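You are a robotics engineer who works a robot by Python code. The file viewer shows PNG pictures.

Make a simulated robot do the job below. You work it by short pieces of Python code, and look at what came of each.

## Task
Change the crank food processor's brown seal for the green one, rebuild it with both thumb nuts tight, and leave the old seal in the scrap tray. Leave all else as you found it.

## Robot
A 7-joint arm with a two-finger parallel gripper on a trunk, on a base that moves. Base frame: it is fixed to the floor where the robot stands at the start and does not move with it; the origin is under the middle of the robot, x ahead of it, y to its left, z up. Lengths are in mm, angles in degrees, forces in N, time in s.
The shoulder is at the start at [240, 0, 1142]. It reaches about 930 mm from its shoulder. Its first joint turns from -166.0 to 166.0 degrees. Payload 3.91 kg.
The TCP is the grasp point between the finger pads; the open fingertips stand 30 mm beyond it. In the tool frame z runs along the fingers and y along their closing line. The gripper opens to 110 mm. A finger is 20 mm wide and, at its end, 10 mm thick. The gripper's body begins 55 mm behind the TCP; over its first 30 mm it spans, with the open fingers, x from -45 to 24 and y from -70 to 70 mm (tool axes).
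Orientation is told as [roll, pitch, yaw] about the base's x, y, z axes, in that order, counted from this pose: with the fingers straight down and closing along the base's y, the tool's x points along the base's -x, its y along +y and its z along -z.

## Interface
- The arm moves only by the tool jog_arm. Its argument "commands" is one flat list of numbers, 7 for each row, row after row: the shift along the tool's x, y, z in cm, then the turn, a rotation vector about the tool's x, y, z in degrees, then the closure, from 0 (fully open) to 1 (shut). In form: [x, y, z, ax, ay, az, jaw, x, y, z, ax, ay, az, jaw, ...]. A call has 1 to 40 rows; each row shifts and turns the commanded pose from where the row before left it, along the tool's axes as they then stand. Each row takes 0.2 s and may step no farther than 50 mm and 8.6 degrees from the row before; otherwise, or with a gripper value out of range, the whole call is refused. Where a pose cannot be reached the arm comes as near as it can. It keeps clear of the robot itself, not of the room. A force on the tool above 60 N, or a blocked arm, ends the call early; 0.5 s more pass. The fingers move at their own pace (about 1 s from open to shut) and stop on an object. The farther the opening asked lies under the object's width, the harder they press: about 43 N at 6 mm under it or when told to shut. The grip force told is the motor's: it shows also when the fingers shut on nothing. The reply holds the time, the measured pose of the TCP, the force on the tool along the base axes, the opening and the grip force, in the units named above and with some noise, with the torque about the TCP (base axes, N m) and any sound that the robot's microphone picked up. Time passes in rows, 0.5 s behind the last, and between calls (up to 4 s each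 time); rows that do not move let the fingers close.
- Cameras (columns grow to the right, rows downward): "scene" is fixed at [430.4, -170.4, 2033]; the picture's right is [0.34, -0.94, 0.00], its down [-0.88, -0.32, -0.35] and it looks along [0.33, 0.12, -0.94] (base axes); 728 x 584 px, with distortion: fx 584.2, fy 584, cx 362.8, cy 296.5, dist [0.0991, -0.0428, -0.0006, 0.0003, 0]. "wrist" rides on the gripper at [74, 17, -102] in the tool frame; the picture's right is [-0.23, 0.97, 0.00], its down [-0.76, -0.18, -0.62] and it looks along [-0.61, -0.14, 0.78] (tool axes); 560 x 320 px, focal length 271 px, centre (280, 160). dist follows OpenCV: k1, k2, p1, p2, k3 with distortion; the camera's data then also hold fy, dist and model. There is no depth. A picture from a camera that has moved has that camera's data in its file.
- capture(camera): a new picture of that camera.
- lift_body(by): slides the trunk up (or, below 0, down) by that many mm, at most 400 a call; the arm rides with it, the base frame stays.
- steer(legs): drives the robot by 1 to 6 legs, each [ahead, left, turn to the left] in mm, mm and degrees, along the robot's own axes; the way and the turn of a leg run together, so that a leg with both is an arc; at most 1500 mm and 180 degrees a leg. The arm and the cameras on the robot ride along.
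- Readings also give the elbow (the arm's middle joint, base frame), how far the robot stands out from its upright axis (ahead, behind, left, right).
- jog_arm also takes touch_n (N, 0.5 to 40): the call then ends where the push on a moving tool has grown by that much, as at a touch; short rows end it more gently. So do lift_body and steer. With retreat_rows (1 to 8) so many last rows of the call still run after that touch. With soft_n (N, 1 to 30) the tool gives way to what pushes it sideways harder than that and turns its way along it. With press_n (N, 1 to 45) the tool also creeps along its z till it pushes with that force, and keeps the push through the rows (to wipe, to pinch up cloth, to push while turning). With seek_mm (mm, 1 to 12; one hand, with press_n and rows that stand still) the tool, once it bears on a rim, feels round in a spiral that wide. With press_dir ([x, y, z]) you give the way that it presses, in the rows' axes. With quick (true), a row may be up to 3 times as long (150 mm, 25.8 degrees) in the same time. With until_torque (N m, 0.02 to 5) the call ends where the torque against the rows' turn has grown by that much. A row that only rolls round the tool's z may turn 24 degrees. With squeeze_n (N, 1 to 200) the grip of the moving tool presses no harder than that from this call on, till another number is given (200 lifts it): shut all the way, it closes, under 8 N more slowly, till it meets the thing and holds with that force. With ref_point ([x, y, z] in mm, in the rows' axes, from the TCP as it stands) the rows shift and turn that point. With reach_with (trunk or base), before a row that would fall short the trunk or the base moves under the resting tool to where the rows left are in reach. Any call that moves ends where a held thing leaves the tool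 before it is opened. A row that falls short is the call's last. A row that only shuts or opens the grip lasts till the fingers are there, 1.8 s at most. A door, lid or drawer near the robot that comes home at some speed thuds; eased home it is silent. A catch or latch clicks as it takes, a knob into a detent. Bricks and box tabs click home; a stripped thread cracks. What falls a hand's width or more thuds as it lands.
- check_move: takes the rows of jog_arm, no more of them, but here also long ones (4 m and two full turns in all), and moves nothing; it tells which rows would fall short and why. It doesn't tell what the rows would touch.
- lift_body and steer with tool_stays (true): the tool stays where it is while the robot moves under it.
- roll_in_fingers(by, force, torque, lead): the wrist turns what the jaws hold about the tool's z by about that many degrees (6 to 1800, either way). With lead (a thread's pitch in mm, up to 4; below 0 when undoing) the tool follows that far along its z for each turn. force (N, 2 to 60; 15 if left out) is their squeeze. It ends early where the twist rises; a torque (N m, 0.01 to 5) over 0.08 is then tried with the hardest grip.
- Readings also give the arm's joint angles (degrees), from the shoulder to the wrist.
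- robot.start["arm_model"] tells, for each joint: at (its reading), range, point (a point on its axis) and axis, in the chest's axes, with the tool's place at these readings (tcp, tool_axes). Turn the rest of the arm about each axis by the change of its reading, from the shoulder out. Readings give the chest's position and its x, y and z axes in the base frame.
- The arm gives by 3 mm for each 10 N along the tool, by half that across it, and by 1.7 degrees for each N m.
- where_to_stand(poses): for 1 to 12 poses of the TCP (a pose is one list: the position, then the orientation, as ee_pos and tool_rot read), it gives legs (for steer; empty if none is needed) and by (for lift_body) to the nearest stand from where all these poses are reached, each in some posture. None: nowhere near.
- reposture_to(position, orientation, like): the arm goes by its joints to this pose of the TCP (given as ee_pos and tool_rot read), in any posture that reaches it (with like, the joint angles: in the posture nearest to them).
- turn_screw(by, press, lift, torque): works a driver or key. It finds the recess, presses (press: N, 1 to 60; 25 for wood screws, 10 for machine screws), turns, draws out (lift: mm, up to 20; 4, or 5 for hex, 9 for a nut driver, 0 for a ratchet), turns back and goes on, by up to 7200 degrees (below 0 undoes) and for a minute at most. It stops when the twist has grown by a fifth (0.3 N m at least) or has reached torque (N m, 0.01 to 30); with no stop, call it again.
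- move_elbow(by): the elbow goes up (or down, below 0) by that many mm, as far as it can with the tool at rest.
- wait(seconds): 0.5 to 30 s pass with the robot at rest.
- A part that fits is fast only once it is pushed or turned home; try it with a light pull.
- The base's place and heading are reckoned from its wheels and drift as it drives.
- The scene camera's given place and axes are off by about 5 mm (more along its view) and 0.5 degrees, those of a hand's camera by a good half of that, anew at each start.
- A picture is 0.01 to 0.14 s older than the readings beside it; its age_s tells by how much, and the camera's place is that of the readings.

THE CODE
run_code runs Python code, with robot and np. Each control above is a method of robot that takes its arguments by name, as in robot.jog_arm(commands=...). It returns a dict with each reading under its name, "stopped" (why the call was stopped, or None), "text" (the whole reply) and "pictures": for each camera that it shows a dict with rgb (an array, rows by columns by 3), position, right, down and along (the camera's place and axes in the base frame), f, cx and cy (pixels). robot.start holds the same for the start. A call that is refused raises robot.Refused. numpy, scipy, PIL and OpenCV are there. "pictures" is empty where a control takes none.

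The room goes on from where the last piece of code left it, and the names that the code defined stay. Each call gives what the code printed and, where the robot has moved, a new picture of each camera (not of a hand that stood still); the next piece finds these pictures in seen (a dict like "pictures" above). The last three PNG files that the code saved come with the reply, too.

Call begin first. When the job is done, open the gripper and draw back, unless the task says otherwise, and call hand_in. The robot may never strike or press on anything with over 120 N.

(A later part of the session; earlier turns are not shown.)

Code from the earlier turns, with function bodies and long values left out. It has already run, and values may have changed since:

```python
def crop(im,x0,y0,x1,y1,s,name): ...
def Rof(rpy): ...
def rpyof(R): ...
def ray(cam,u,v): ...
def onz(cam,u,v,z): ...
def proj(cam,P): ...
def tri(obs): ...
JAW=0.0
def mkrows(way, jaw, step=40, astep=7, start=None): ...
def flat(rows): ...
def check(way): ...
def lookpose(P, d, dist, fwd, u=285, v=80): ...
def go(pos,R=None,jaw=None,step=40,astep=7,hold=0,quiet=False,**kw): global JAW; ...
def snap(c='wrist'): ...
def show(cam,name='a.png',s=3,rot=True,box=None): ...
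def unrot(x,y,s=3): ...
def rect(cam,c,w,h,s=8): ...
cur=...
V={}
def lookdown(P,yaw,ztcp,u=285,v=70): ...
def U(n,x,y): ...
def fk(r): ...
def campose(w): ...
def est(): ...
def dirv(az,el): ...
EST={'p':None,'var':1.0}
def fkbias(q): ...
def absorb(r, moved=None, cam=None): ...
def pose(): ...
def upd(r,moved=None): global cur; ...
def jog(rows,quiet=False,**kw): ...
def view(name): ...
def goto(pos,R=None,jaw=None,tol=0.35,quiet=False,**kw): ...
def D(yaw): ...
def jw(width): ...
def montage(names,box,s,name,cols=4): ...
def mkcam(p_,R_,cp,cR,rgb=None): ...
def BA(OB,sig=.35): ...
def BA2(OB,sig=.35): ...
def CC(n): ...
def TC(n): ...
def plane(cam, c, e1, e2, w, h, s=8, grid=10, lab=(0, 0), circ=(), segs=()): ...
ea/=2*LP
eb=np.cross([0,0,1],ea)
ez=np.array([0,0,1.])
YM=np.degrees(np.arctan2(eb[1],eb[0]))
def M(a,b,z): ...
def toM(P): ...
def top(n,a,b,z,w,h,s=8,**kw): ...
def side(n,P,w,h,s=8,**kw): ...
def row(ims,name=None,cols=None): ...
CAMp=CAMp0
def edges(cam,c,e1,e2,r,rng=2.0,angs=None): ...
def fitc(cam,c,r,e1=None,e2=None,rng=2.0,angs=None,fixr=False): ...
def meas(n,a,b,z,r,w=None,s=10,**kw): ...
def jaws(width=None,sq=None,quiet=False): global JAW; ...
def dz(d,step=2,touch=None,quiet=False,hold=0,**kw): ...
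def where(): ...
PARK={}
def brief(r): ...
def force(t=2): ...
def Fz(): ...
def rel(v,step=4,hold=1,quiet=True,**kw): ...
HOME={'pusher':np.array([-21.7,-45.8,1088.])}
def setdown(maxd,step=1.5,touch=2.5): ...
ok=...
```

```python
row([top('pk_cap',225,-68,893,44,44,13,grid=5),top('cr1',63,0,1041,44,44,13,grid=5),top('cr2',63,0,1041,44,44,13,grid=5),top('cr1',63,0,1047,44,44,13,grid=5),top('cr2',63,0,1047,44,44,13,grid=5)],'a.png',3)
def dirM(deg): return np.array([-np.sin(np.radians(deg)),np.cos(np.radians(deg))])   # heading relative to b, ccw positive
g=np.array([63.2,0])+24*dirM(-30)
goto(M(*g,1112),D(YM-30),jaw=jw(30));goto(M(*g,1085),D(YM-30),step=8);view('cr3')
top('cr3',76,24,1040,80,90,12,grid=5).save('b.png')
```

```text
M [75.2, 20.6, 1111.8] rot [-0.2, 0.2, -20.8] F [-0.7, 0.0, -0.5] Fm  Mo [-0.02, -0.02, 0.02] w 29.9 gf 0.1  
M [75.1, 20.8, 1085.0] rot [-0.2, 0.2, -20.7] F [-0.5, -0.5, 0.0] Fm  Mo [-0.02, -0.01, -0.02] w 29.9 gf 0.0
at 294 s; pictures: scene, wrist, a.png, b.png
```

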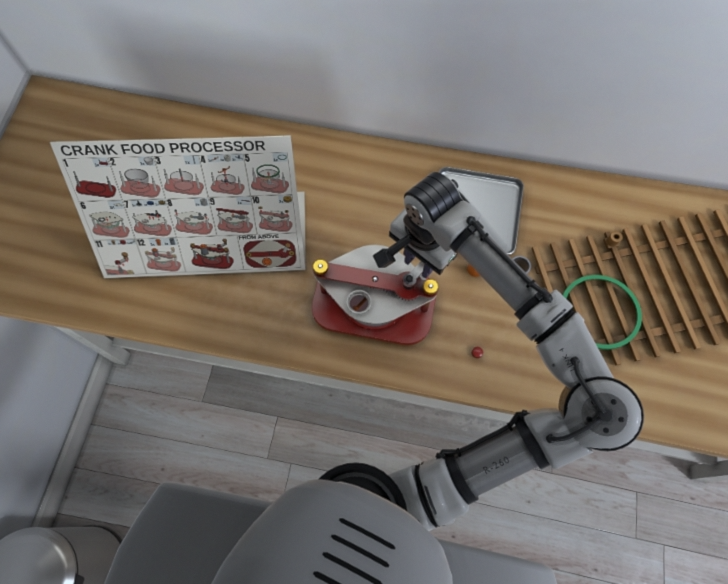

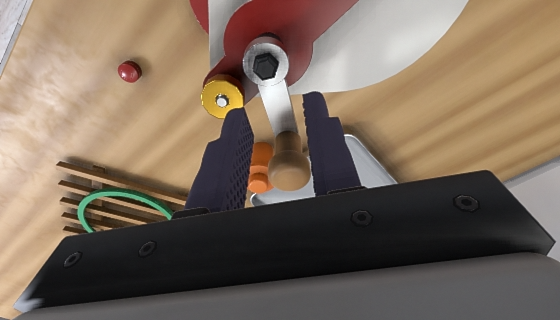

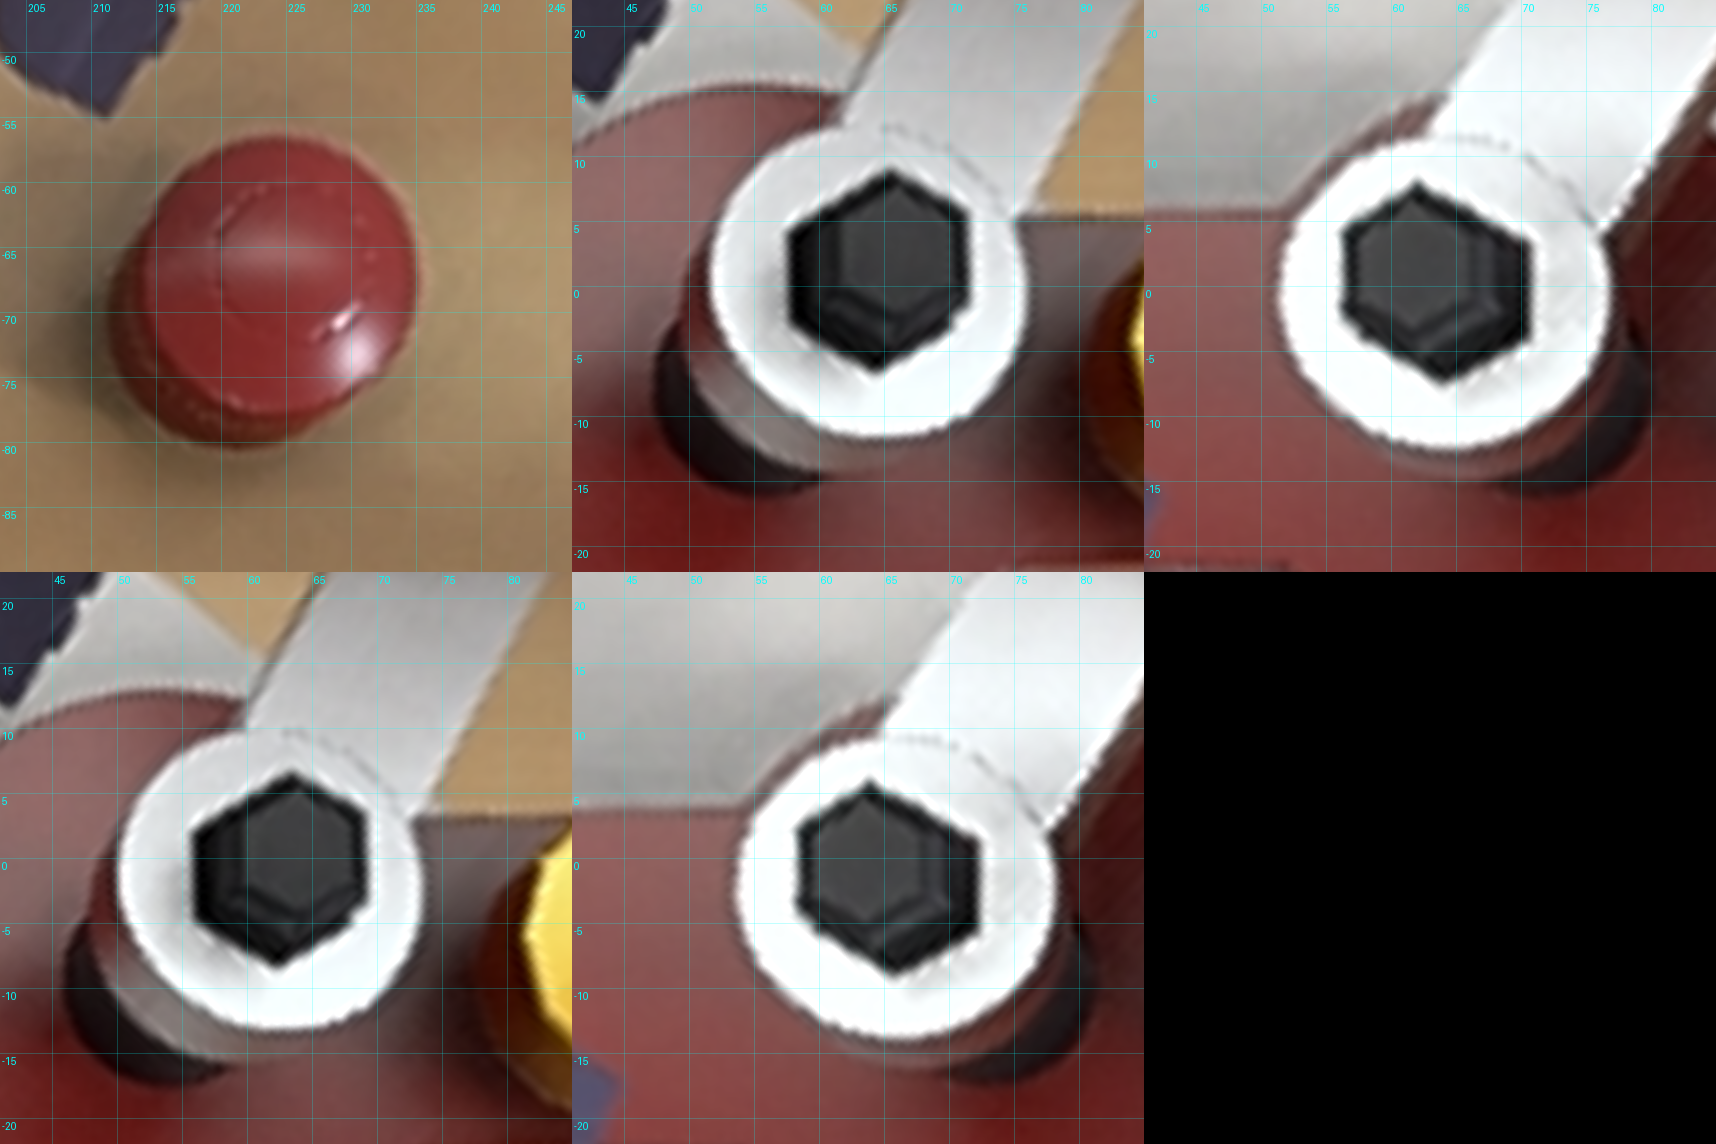

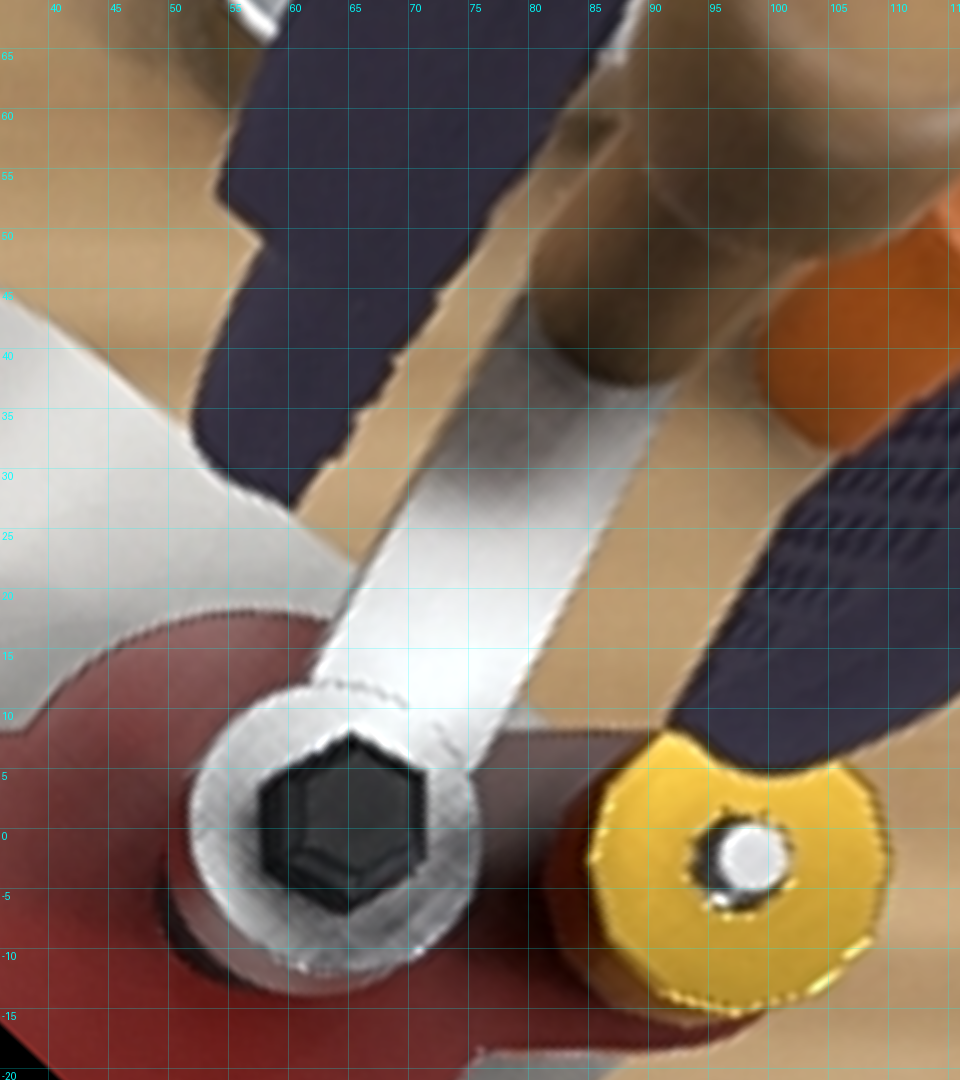

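```python
goto(M(75.4,21.1,1062.5),D(YM-29),step=8)
jaws(sq=30);HOME['crank']=where();view('cr_g')
for i in range(6):
    dz(1.5,hold=3)
    if 'heard' in cur or Fz()<-10: break
show(view('cr_l'),'a.png',6,True,(200,30,360,190))
```

```text
M [75.5, 21.4, 1062.6] rot [0.3, 0.1, -19.8] F [0.9, 0.0, -0.5] Fm  Mo [0.0, -0.05, -0.04] w 29.9 gf 0.0  
M [76.2, 22.0, 1062.9] rot [0.3, 0.0, -20.2] F [0.6, -2.6, 1.6] Fm [0.25, -1.15, 0.57] Mo [-0.07, -0.01, 0.05] w 14.9 gf 25.4  
TCP in M [76.21, 21.96, 1062.94] tip z 1032.9 yaw-YM -29.4
M [75.4, 21.8, 1064.1] rot [0.3, 0.0, -20.2] F [1.1, -2.2, -0.7] Fm [0.89, -1.49, -0.75] Mo [-0.04, -0.08, 0.05] w 14.9 gf 25.0  
M [75.6, 21.4, 1065.5] rot [0.3, 0.0, -20.2] F [0.5, -0.3, -0.5] Fm [1.03, -0.12, -0.92] Mo [-0.07, -0.06, 0.02] w 14.9 gf 25.4  
M [75.7, 21.3, 1067.1] rot [0.3, 0.1, -20.2] F [1.0, -0.8, -1.4] Fm [0.55, -0.45, -1.03] Mo [-0.07, -0.02, 0.03] w 14.9 gf 25.5  
M [75.6, 21.3, 1068.6] rot [0.3, 0.0, -20.2] F [1.0, -0.4, -1.3] Fm [0.89, -0.27, -0.92] Mo [-0.05, -0.07, 0.01] w 14.9 gf 25.1  
M [75.5, 21.2, 1070.0] rot [0.3, 0.0, -20.2] F [0.8, -1.3, -0.8] Fm [0.75, -0.32, -0.78] Mo [-0.09, -0.05, 0.03] w 14.9 gf 25.5  
M [75.8, 21.3, 1071.3] rot [0.3, 0.0, -20.2] F [0.4, -0.8, -2.3] Fm [0.71, -0.4, -1.75] Mo [-0.04, -0.02, -0.01] w 14.9 gf 25.0
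at 305 s; pictures: scene, wrist, a.png
```

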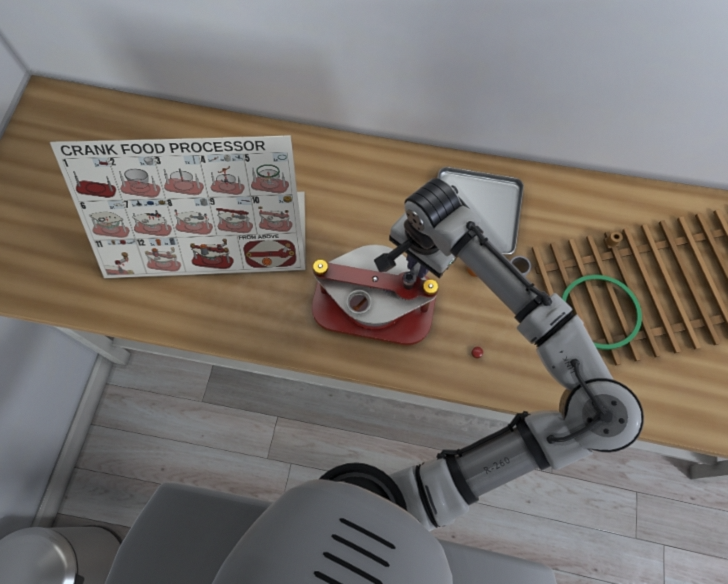

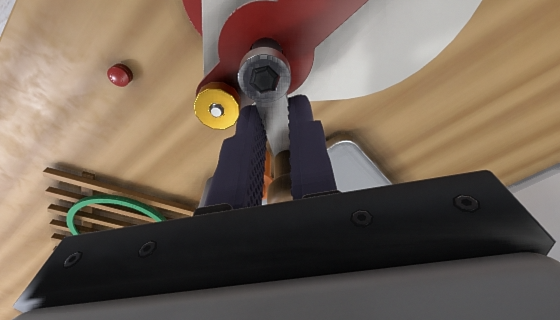

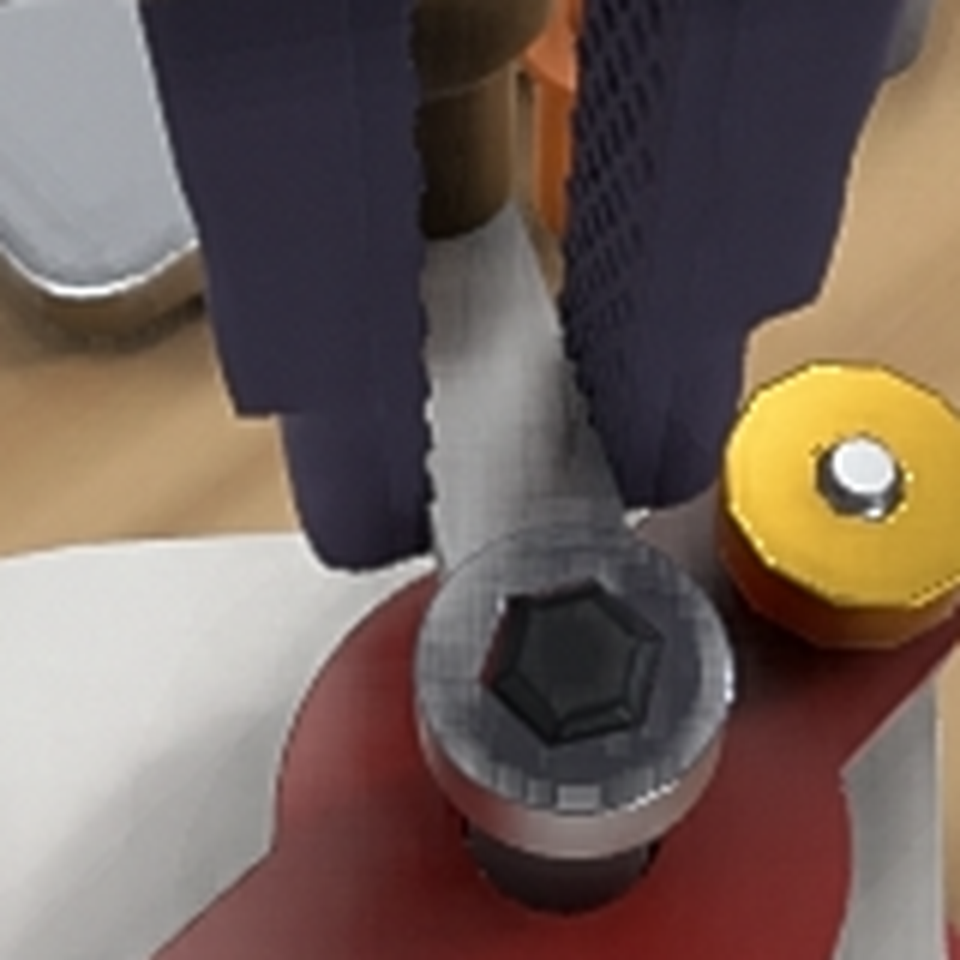

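```python
for i in range(8):
    dz(1.5,hold=3)
    if 'heard' in cur or Fz()<-8: break
view('cr_l2');row([top('cr_l2',63,0,1041+toM(EST['p'])[2]-1062.9,44,44,16,grid=5),top('cr_l2',63,0,1047,44,44,16,grid=5)],'a.png')
```

```text
M [75.7, 21.5, 1071.6] rot [0.4, -0.1, -20.2] F [1.3, -2.6, -3.4] Fm [0.89, -2.4, -3.8] Mo [-0.13, -0.11, 0.02] w 14.9 gf 25.1  
M [75.7, 21.1, 1073.8] rot [0.5, 0.1, -20.2] F [0.8, 0.7, -0.4] Fm [0.1, -0.3, -0.88] Mo [0.0, 0.0, 0.0] w 14.9 gf 25.3  
M [75.7, 21.2, 1075.6] rot [0.5, 0.1, -20.2] F [0.4, 0.5, -0.9] Fm [0.12, 0.0, -0.64] Mo [0.01, 0.0, 0.0] w 14.9 gf 24.8  
M [75.7, 21.2, 1077.3] rot [0.5, 0.1, -20.2] F [0.5, 0.1, -0.6] Fm [0.34, -0.48, -0.89] Mo [-0.01, 0.03, 0.02] w 14.9 gf 25.2  
M [75.4, 21.2, 1078.9] rot [0.5, 0.1, -20.2] F [-0.7, 0.0, -1.1] Fm [0.04, 0.09, -0.7] Mo [-0.01, -0.02, -0.01] w 14.9 gf 25.7  
M [75.2, 21.2, 1080.3] rot [0.5, 0.1, -20.2] F [0.2, 0.8, -0.1] Fm [0.27, -0.14, -0.41] Mo [0.0, 0.0, 0.02] w 14.9 gf 25.4  
M [75.4, 21.3, 1081.9] rot [0.5, 0.1, -20.2] F [0.2, 0.3, -1.2] Fm [-0.2, -0.01, -0.86] Mo [0.0, 0.03, -0.03] w 14.9 gf 24.9  
M [75.3, 21.0, 1083.6] rot [0.5, 0.1, -20.2] F [0.3, 0.3, 0.9] Fm [-0.19, -0.28, -0.29] Mo [-0.02, -0.01, -0.01] w 14.9 gf 25.2
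at 313 s; pictures: scene, wrist, a.png
```

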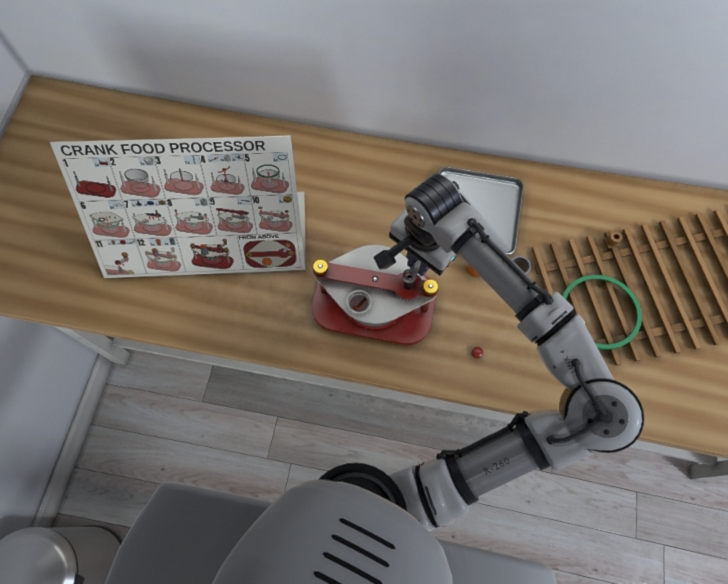

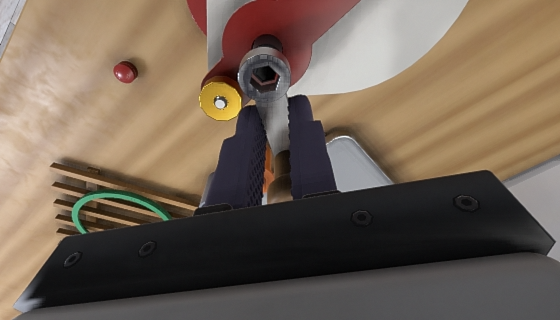

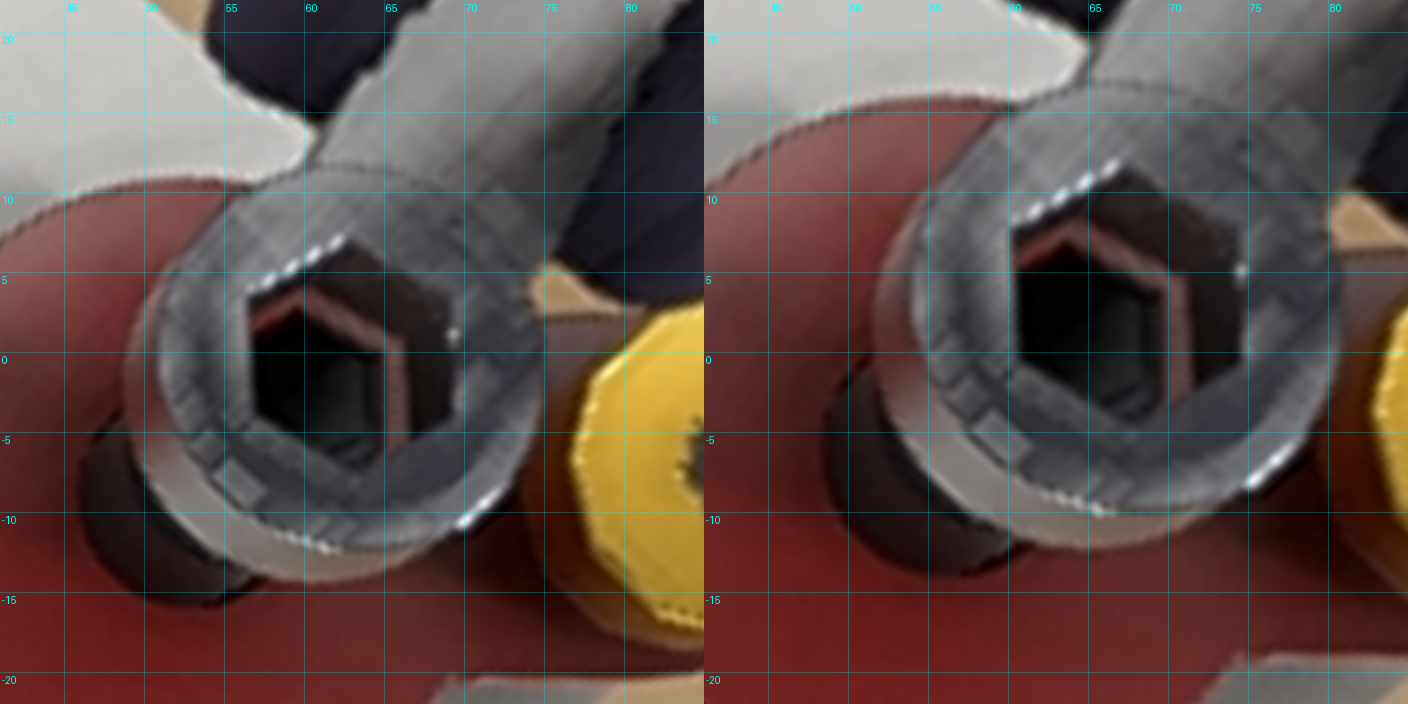

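```python
goto(M(75.4,21,1130),D(YM-29),step=20,quiet=True)
goto(M(222,10,1130),D(YM-29),step=30,quiet=True)
goto(M(222,10,922),D(YM-29),step=30)
ok=setdown(18)
if ok:
    PARK['crank']=where();jaws(30);dz(25,step=5);view('pk_crank')
    goto(M(222,10,1120),D(YM-29),jaw=jw(44),quiet=True)
    goto(M(63,0,1120),D(YM),quiet=True);goto(M(63,0,1092),D(YM));view('sh1')
    goto(M(63,0,1120),D(YM),quiet=True)
    goto(M(-105,0,1120),D(YM),quiet=True)
    goto(M(-105,0,1070),D(YM));view('nL1')
    row([top('pk_crank',222,10,888,80,90,8,grid=5),top('sh1',63,0,1047,44,44,13,grid=5),meas('nL1',-105,0,1026,13.8,w=44,s=13,rng=1.2)[1]],'a.png')
```

```text
M [222.0, 9.8, 922.0] rot [-0.1, -0.2, -19.7] F [0.7, 0.3, -0.7] Fm  Mo [0.04, -0.02, 0.0] w 14.9 gf 25.0  
M [222.5, 9.9, 915.9] rot [-0.1, -0.3, -19.7] F [0.8, 0.2, 0.2] Fm  Mo [0.01, -0.04, -0.01] w 14.9 gf 25.4 stopped in row 6: the force on the tool changed by as much as was asked; the commanded pose now lies on the ro 
M [221.7, 9.5, 916.0] rot [-0.2, -0.4, -19.7] F [-0.3, -0.5, 1.7] Fm [-0.52, 0.06, 2.2] Mo [-0.05, -0.14, 0.01] w 14.9 gf 24.7  
TCP in M [221.66, 9.55, 916.0] tip z 886.0 yaw-YM -28.9
M [221.6, 9.5, 915.5] rot [0.1, 0.1, -19.7] F [0.1, 0.0, 0.3] Fm [-0.1, 0.03, 0.74] Mo [0.01, 0.02, 0.0] w 30.0 gf 0.1  
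M [222.0, 9.5, 940.1] rot [0.1, 0.1, -19.7] F [0.7, 0.6, 0.0] Fm  Mo [0.01, 0.0, 0.04] w 30.0 gf 0.0  
M [63.0, -0.1, 1092.1] rot [-0.1, -0.2, 9.0] F [-0.2, 0.0, -0.1] Fm  Mo [-0.03, 0.0, 0.0] w 44.0 gf 0.1  
M [-104.7, -0.0, 1070.2] rot [-0.2, 0.0, 9.3] F [0.2, 0.8, -1.1] Fm  Mo [0.01, 0.01, -0.02] w 44.0 gf 0.0  
nL1 centre [-104.93, 0.77, 1026.0] r 13.09 res 0.17
at 344 s; pictures: scene, wrist, a.png
```

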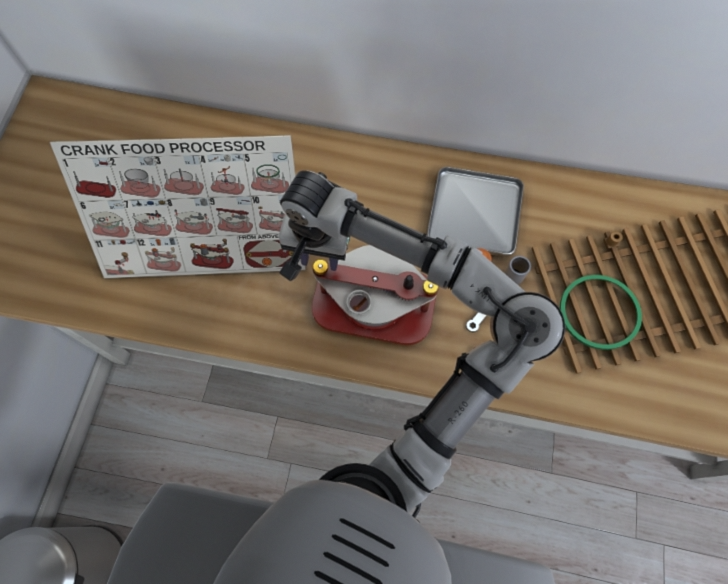

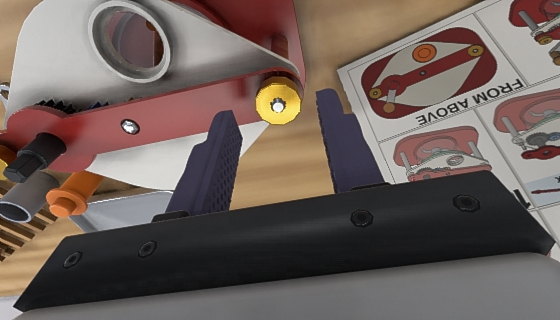

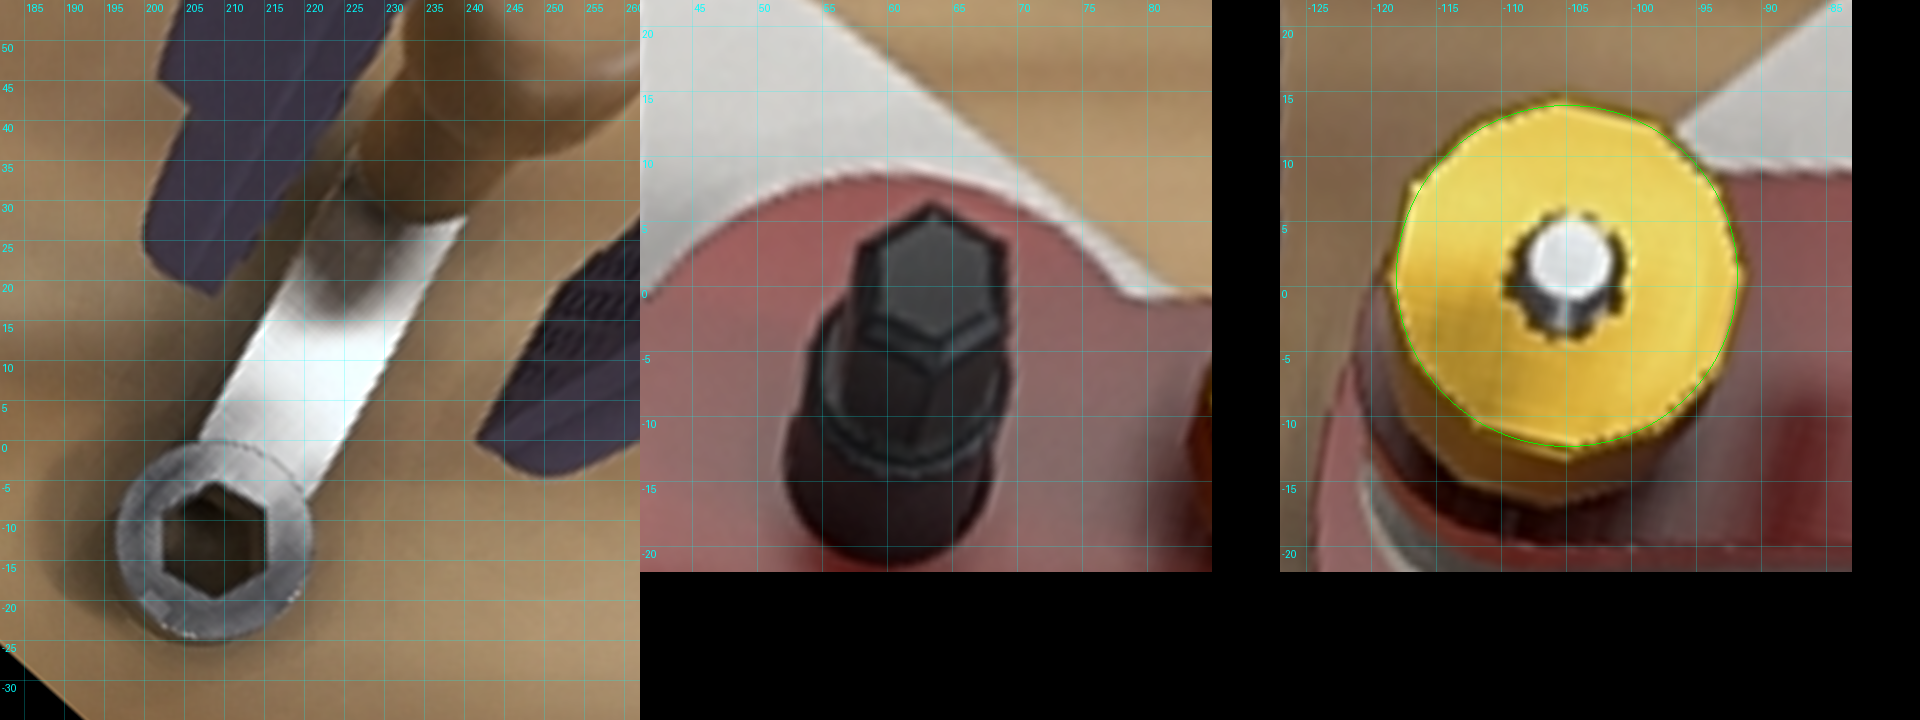

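```python
V['a1']=V['cr_g'];montage(['cr_g','cr_l','cr_l2'],(220,30,340,215),4,'b.png',3)
goto(M(-105,0,1130),D(YM),quiet=True)
goto(M(270,-40,1130),D(YM+60),quiet=True,jaw=0)
pp,RR=lookpose(M(222,10,893),dirv(YM+61,25),225,[0,0,1],v=85);print(toM(pp),toM(pp+RR@[0,60,30]),toM(pp+RR@[0,-60,30]),toM(pp+RR@CAMp))
r=check([(pp,RR)])
```

```text
[296.1 -20.7 961.1] [251.1 -66.9 942.5] [303.6  40.8 935.5] [400.4 -88.9 988.1]
every row is in reach
at 351 s; pictures: scene, wrist, b.png
```

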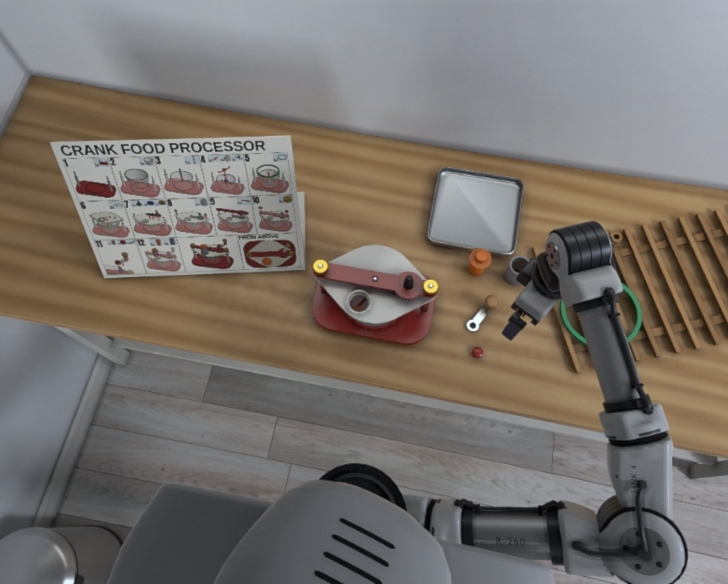

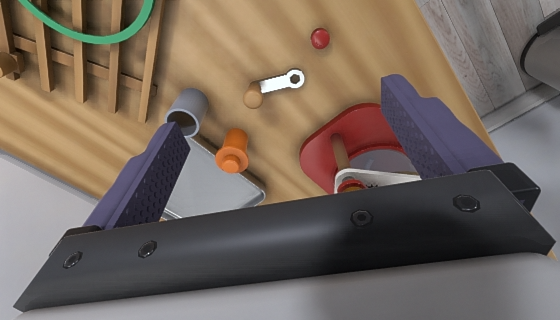

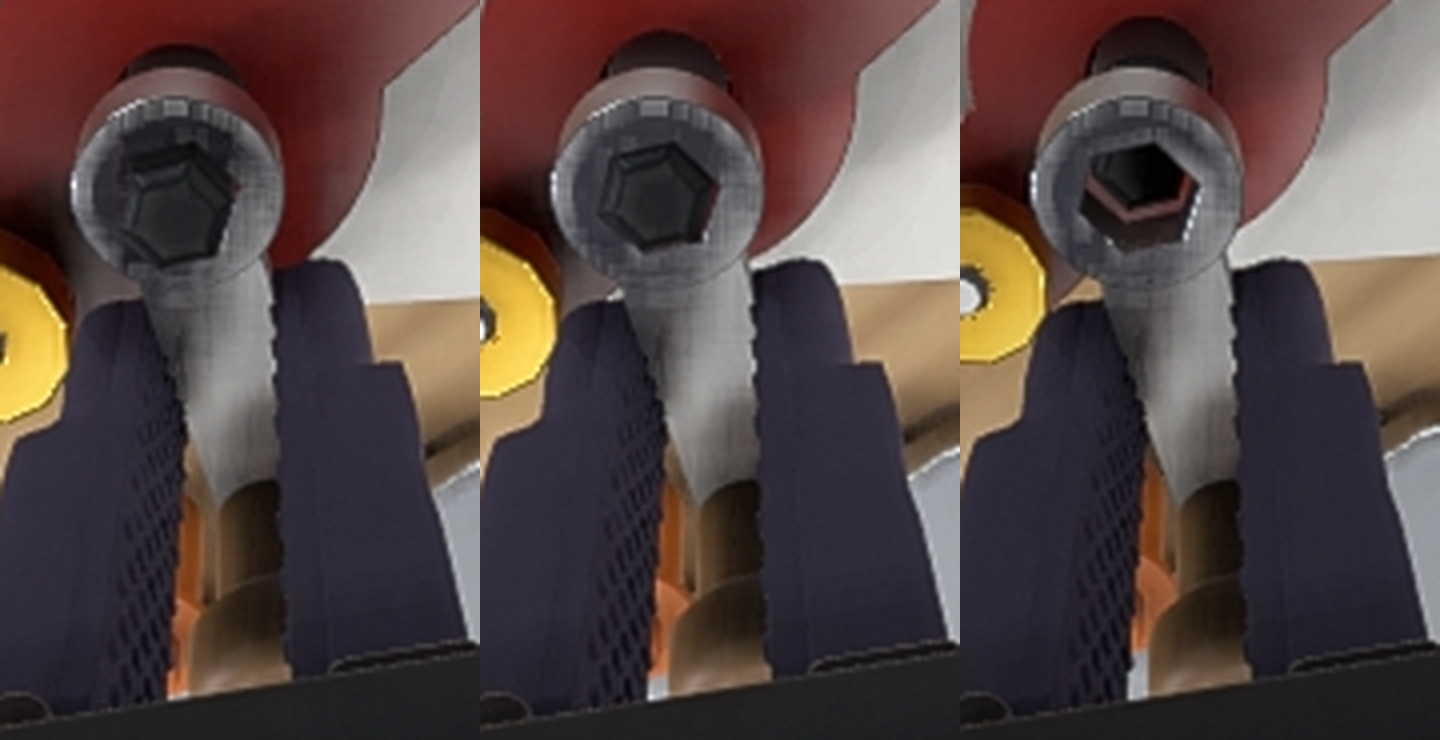

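```python
go(pp+[0,0,80],RR,quiet=True);goto(pp,RR);view('crs')
c=CC('crs');u=0.48*ea+0.877*eb
plane(c,M(222,10,905),u,ez,120,70,12,grid=5,lab=(0,905)).save('a.png')
```

```text
M [295.7, -22.8, 960.6] rot [4.3, -41.9, 70.6] F [-0.4, 0.0, -0.2] Fm  Mo [0.0, -0.05, 0.02] w 109.6 gf 0.0
at 355 s; pictures: scene, wrist, a.png
```

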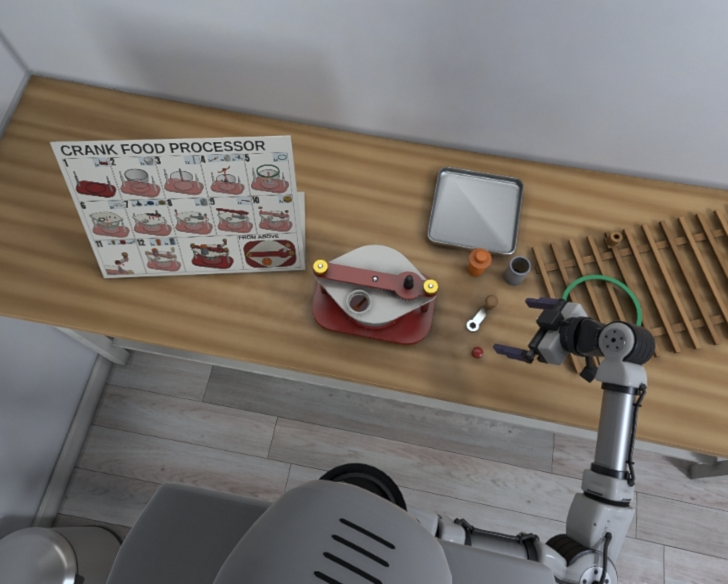

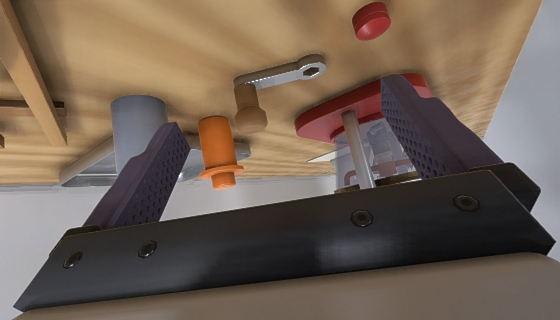

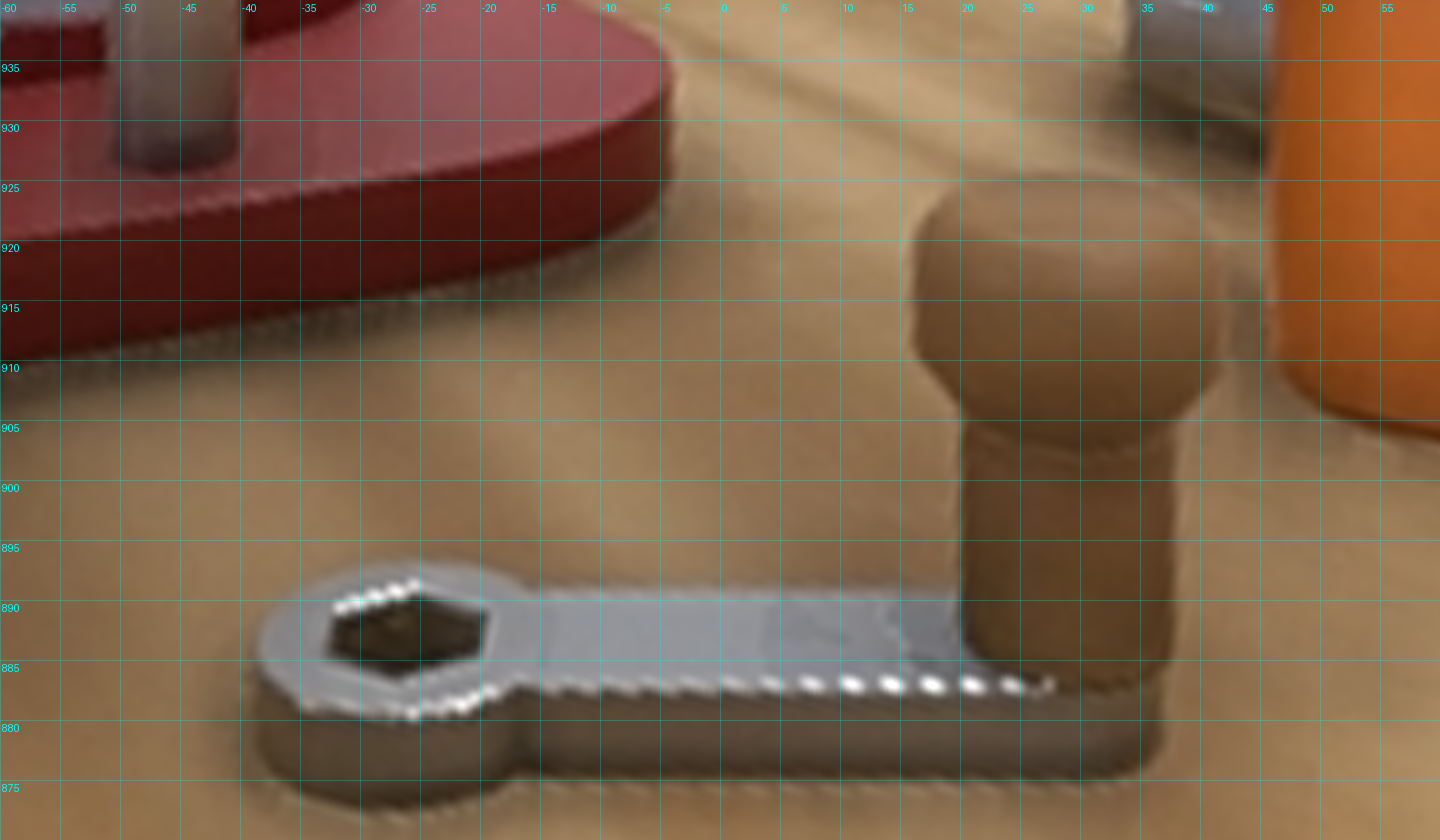

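```python
go(pp+[0,0,120],RR,quiet=True)
goto(M(200,-40,1140),D(YM+15),quiet=True,jaw=jw(40))
goto(M(-105,0,1140),D(YM+15),quiet=True)
def multi(names,a,b,z,r,s=12,w=None,fn='a.png',**kw):
    ob=[];ims=[]
    for n in names:
        m,I=meas(n,a,b,z,r,w=w,s=s,**kw);ims.append(I);ob.append((CC(n),*proj(CC(n),M(*m))))
    P,e=tri(ob);print('->',np.round(toM(P),2).tolist(),e);row(ims,fn,min(3,len(ims)));return toM(P)
for i,y in enumerate((165,75,-15)):
    goto(M(-105,0,1066),D(YM+y));view('nL%d'%i)
mL=multi(['nL0','nL1','nL2'],-105,0.3,1025.5,13.3,w=44,rng=1.2)
```

```text
M [-105.0, -0.1, 1065.8] rot [-0.2, 0.1, 174.0] F [-0.8, 0.4, -0.7] Fm  Mo [-0.02, 0.02, 0.0] w 40.0 gf 0.1  
M [-105.2, 0.2, 1065.9] rot [-0.1, -0.1, 84.4] F [0.0, -0.3, -0.3] Fm  Mo [0.02, -0.02, 0.03] w 40.0 gf 0.0  
M [-105.2, 0.0, 1065.7] rot [-0.2, 0.1, -5.7] F [0.0, -0.1, 0.6] Fm  Mo [0.01, 0.01, 0.03] w 40.0 gf 0.1  
nL0 centre [-104.8, -0.32, 1025.5] r 13.27 res 0.25
nL1 centre [-104.26, -0.47, 1025.5] r 13.44 res 0.18
nL2 centre [-104.12, 0.17, 1025.5] r 13.14 res 0.11
-> [-104.37, -0.23, 1025.86] [0.3, 0.4, 0.3]
at 380 s; pictures: scene, wrist, a.png
```

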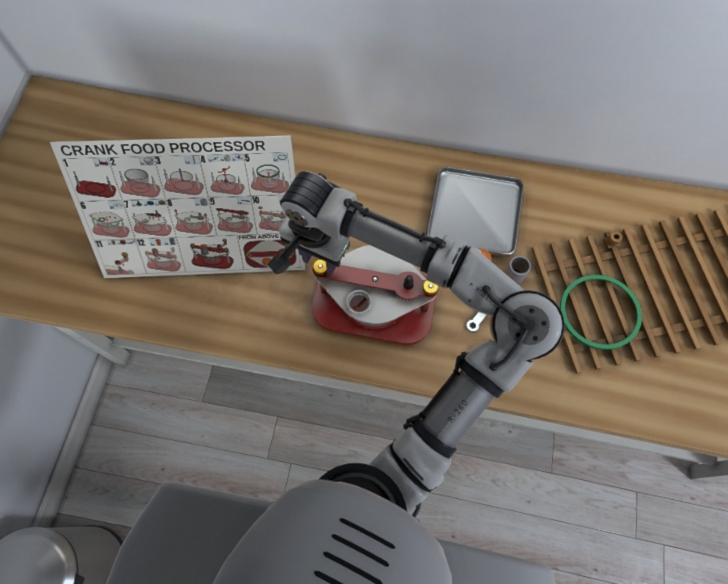

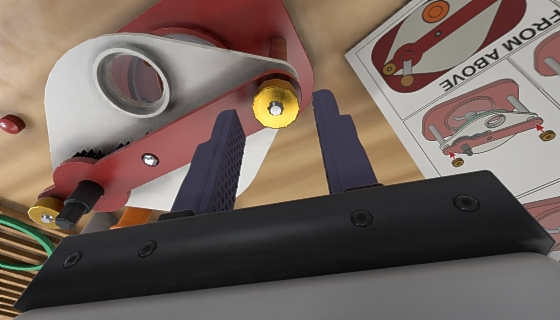

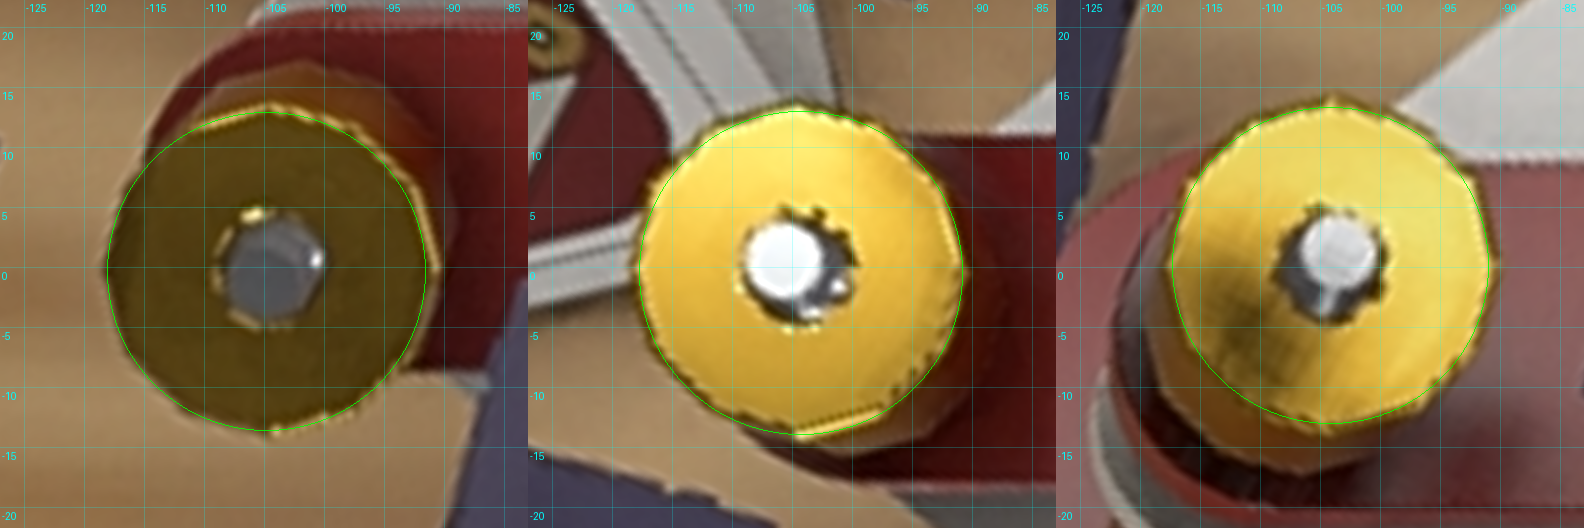

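```python
def yawby(d,step=8,hold=0,quiet=False,**kw):
    n=int(np.ceil(abs(d)/step));return jog([[0,0,0,0,0,-d/n,JAW]]*n+[[0,0,0,0,0,0,JAW]]*hold,quiet=quiet,**kw)
goto(M(-104.6,0,1046),D(YM-15),step=6)
jaws(sq=43);view('nL_g')
for i in range(8):
    yawby(3 if i<4 else 12,step=3,hold=2)
    if abs(cur['moment'][2])>1.0 or np.linalg.norm(cur['ft_force'])>15: break
view('nL_t');row([top('nL_g',-95,0,1012,90,70,9,grid=5),top('nL_t',-95,0,1012,90,70,9,grid=5)],'a.png')
```

```text
M [-104.3, -0.1, 1045.7] rot [0.3, -0.2, -6.1] F [-0.4, 0.2, 0.7] Fm  Mo [0.01, -0.01, -0.03] w 40.0 gf 0.1  
M [-104.3, -0.2, 1045.6] rot [0.4, -0.2, -6.1] F [-0.5, 0.0, 0.4] Fm [-0.21, 0.45, -0.01] Mo [0.04, 0.0, 0.03] w 26.2 gf 42.8  
M [-104.0, -0.0, 1045.0] rot [0.5, -0.2, -3.3] F [-0.4, 0.0, -0.2] Fm [-0.57, -0.6, 0.07] Mo [-0.03, 0.03, -0.05] w 26.2 gf 43.0  
M [-103.9, -0.0, 1045.3] rot [0.5, -0.2, 0.0] F [-1.3, -0.3, -0.3] Fm [-0.04, 0.03, 0.16] Mo [-0.03, 0.0, -0.1] w 26.2 gf 42.7  
M [-104.2, -0.0, 1045.4] rot [0.6, -0.1, 3.3] F [-3.2, -0.7, -3.2] Fm [-0.71, 0.07, -0.2] Mo [0.03, 0.0, -0.03] w 26.2 gf 42.8  
M [-104.3, -0.1, 1045.5] rot [0.4, -0.1, 5.9] F [-3.0, -2.0, -0.8] Fm [-2.78, -1.21, -0.49] Mo [0.03, 0.02, -0.09] w 26.2 gf 43.0  
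M [-104.7, -0.4, 1046.6] rot [0.3, -0.1, 18.1] F [-1.0, -0.2, -0.6] Fm [-0.93, 0.01, 0.04] Mo [-0.05, -0.02, -0.04] w 26.2 gf 42.7  
M [-104.3, -0.3, 1046.5] rot [0.2, 0.1, 29.8] F [-3.1, -4.6, -0.5] Fm [-2.32, -5.24, -0.38] Mo [-0.01, -0.01, -0.06] w 26.2 gf 42.8  
M [-104.2, 0.7, 1046.0] rot [0.2, 0.0, 42.2] F [-1.1, -4.6, -0.8] Fm [-1.23, -4.33, 0.19] Mo [-0.04, 0.16, -0.04] w 26.2 gf 43.1  
M [-103.8, -0.3, 1045.9] rot [0.1, -0.2, 54.1] F [0.1, -3.7, -0.6] Fm [0.37, -3.98, 0.41] Mo [0.02, 0.06, 0.02] w 26.2 gf 42.8
at 393 s; pictures: scene, wrist, a.png
```

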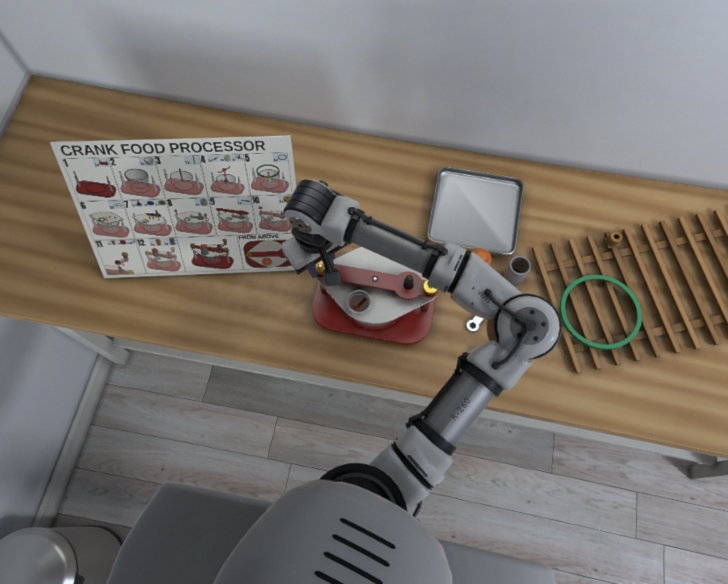

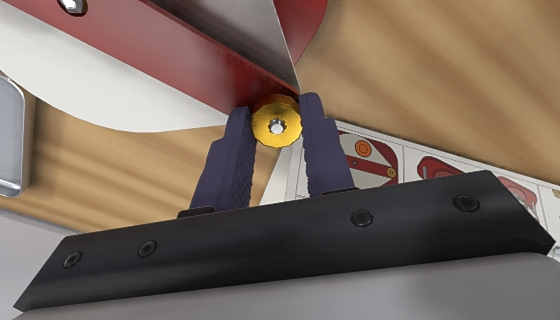

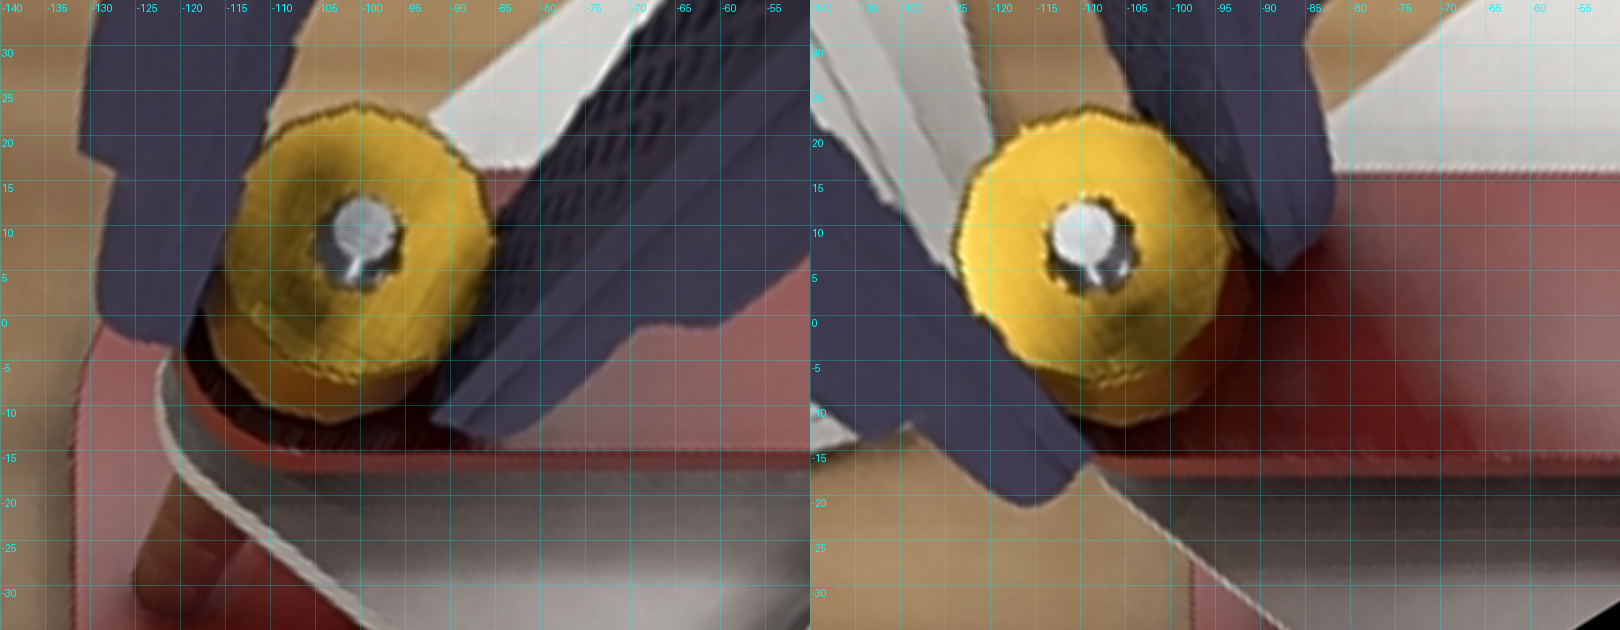

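```python
def roll(**kw):
    global JAW
    r=robot.roll_in_fingers(**kw);upd(r);JAW=jw(r['grip_width']) if r['finger_force']<3 else 1.0
    print(brief(r));print({k:v for k,v in r.items() if k not in ('text','pictures','ee_pos','tool_rot','ft_force','moment','grip_width','finger_force','elbow','trunk travel left (down, up)','robot x, y, heading','stands out','chest position','chest axes','mean force')});return r
jaws(36,quiet=True);goto(M(-104.6,-0.1,1046),D(YM+45));view('nL_a')
r=roll(by=-360,lead=-1.25,force=15)
view('nL_b')
def nutz(n,a,b,z0):
    # top face of a nut known to be on the axis (a,b): height from one view
    c=CC(n);P,r2,e=fitc(c,M(a,b,z0),13.3,rng=1.5);o=c['position'];d=P-o
    t=np.dot((M(a,b,z0)-o)[:2],d[:2])/np.dot(d[:2],d[:2]);Q=o+t*d;print(n,'nut top',np.round(toM(Q),2).tolist(),'r %.2f res %.2f'%(r2*t,e));return toM(Q)
nutz('nL_a',-104.6,-.1,1026);nutz('nL_b',-104.6,-.1,1027.5)
row([top('nL_a',-105,0,1026,44,44,16,grid=5),top('nL_b',-105,0,1026,44,44,16,grid=5)],'a.png')
```

```text
M [-104.6, -0.3, 1046.0] rot [0.2, -0.1, 54.1] F [0.1, -0.2, 1.1] Fm  Mo [0.01, 0.0, 0.01] w 36.2 gf 0.1  
M [-104.9, 0.0, 1047.8] rot [0.0, -0.3, -125.8] F [-0.5, 0.2, -0.7] Fm [-0.23, 0.05, 0.01] Mo [0.0, -0.02, -0.01] w 41.4 gf 0.0  
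{'stopped': None, 'time_s': 420.2, 'joint angles': [31.0, 81.8, -66.3, 111.9, 91.1, -115.1, -145.9], 'fingers rolled': -360.0, 'strokes': 3}
nL_a nut top [-104.23, 0.11, 1026.04] r 13.21 res 0.20
nL_b nut top [-104.33, 0.06, 1027.28] r 13.25 res 0.19
at 420 s; pictures: scene, wrist, a.png
```

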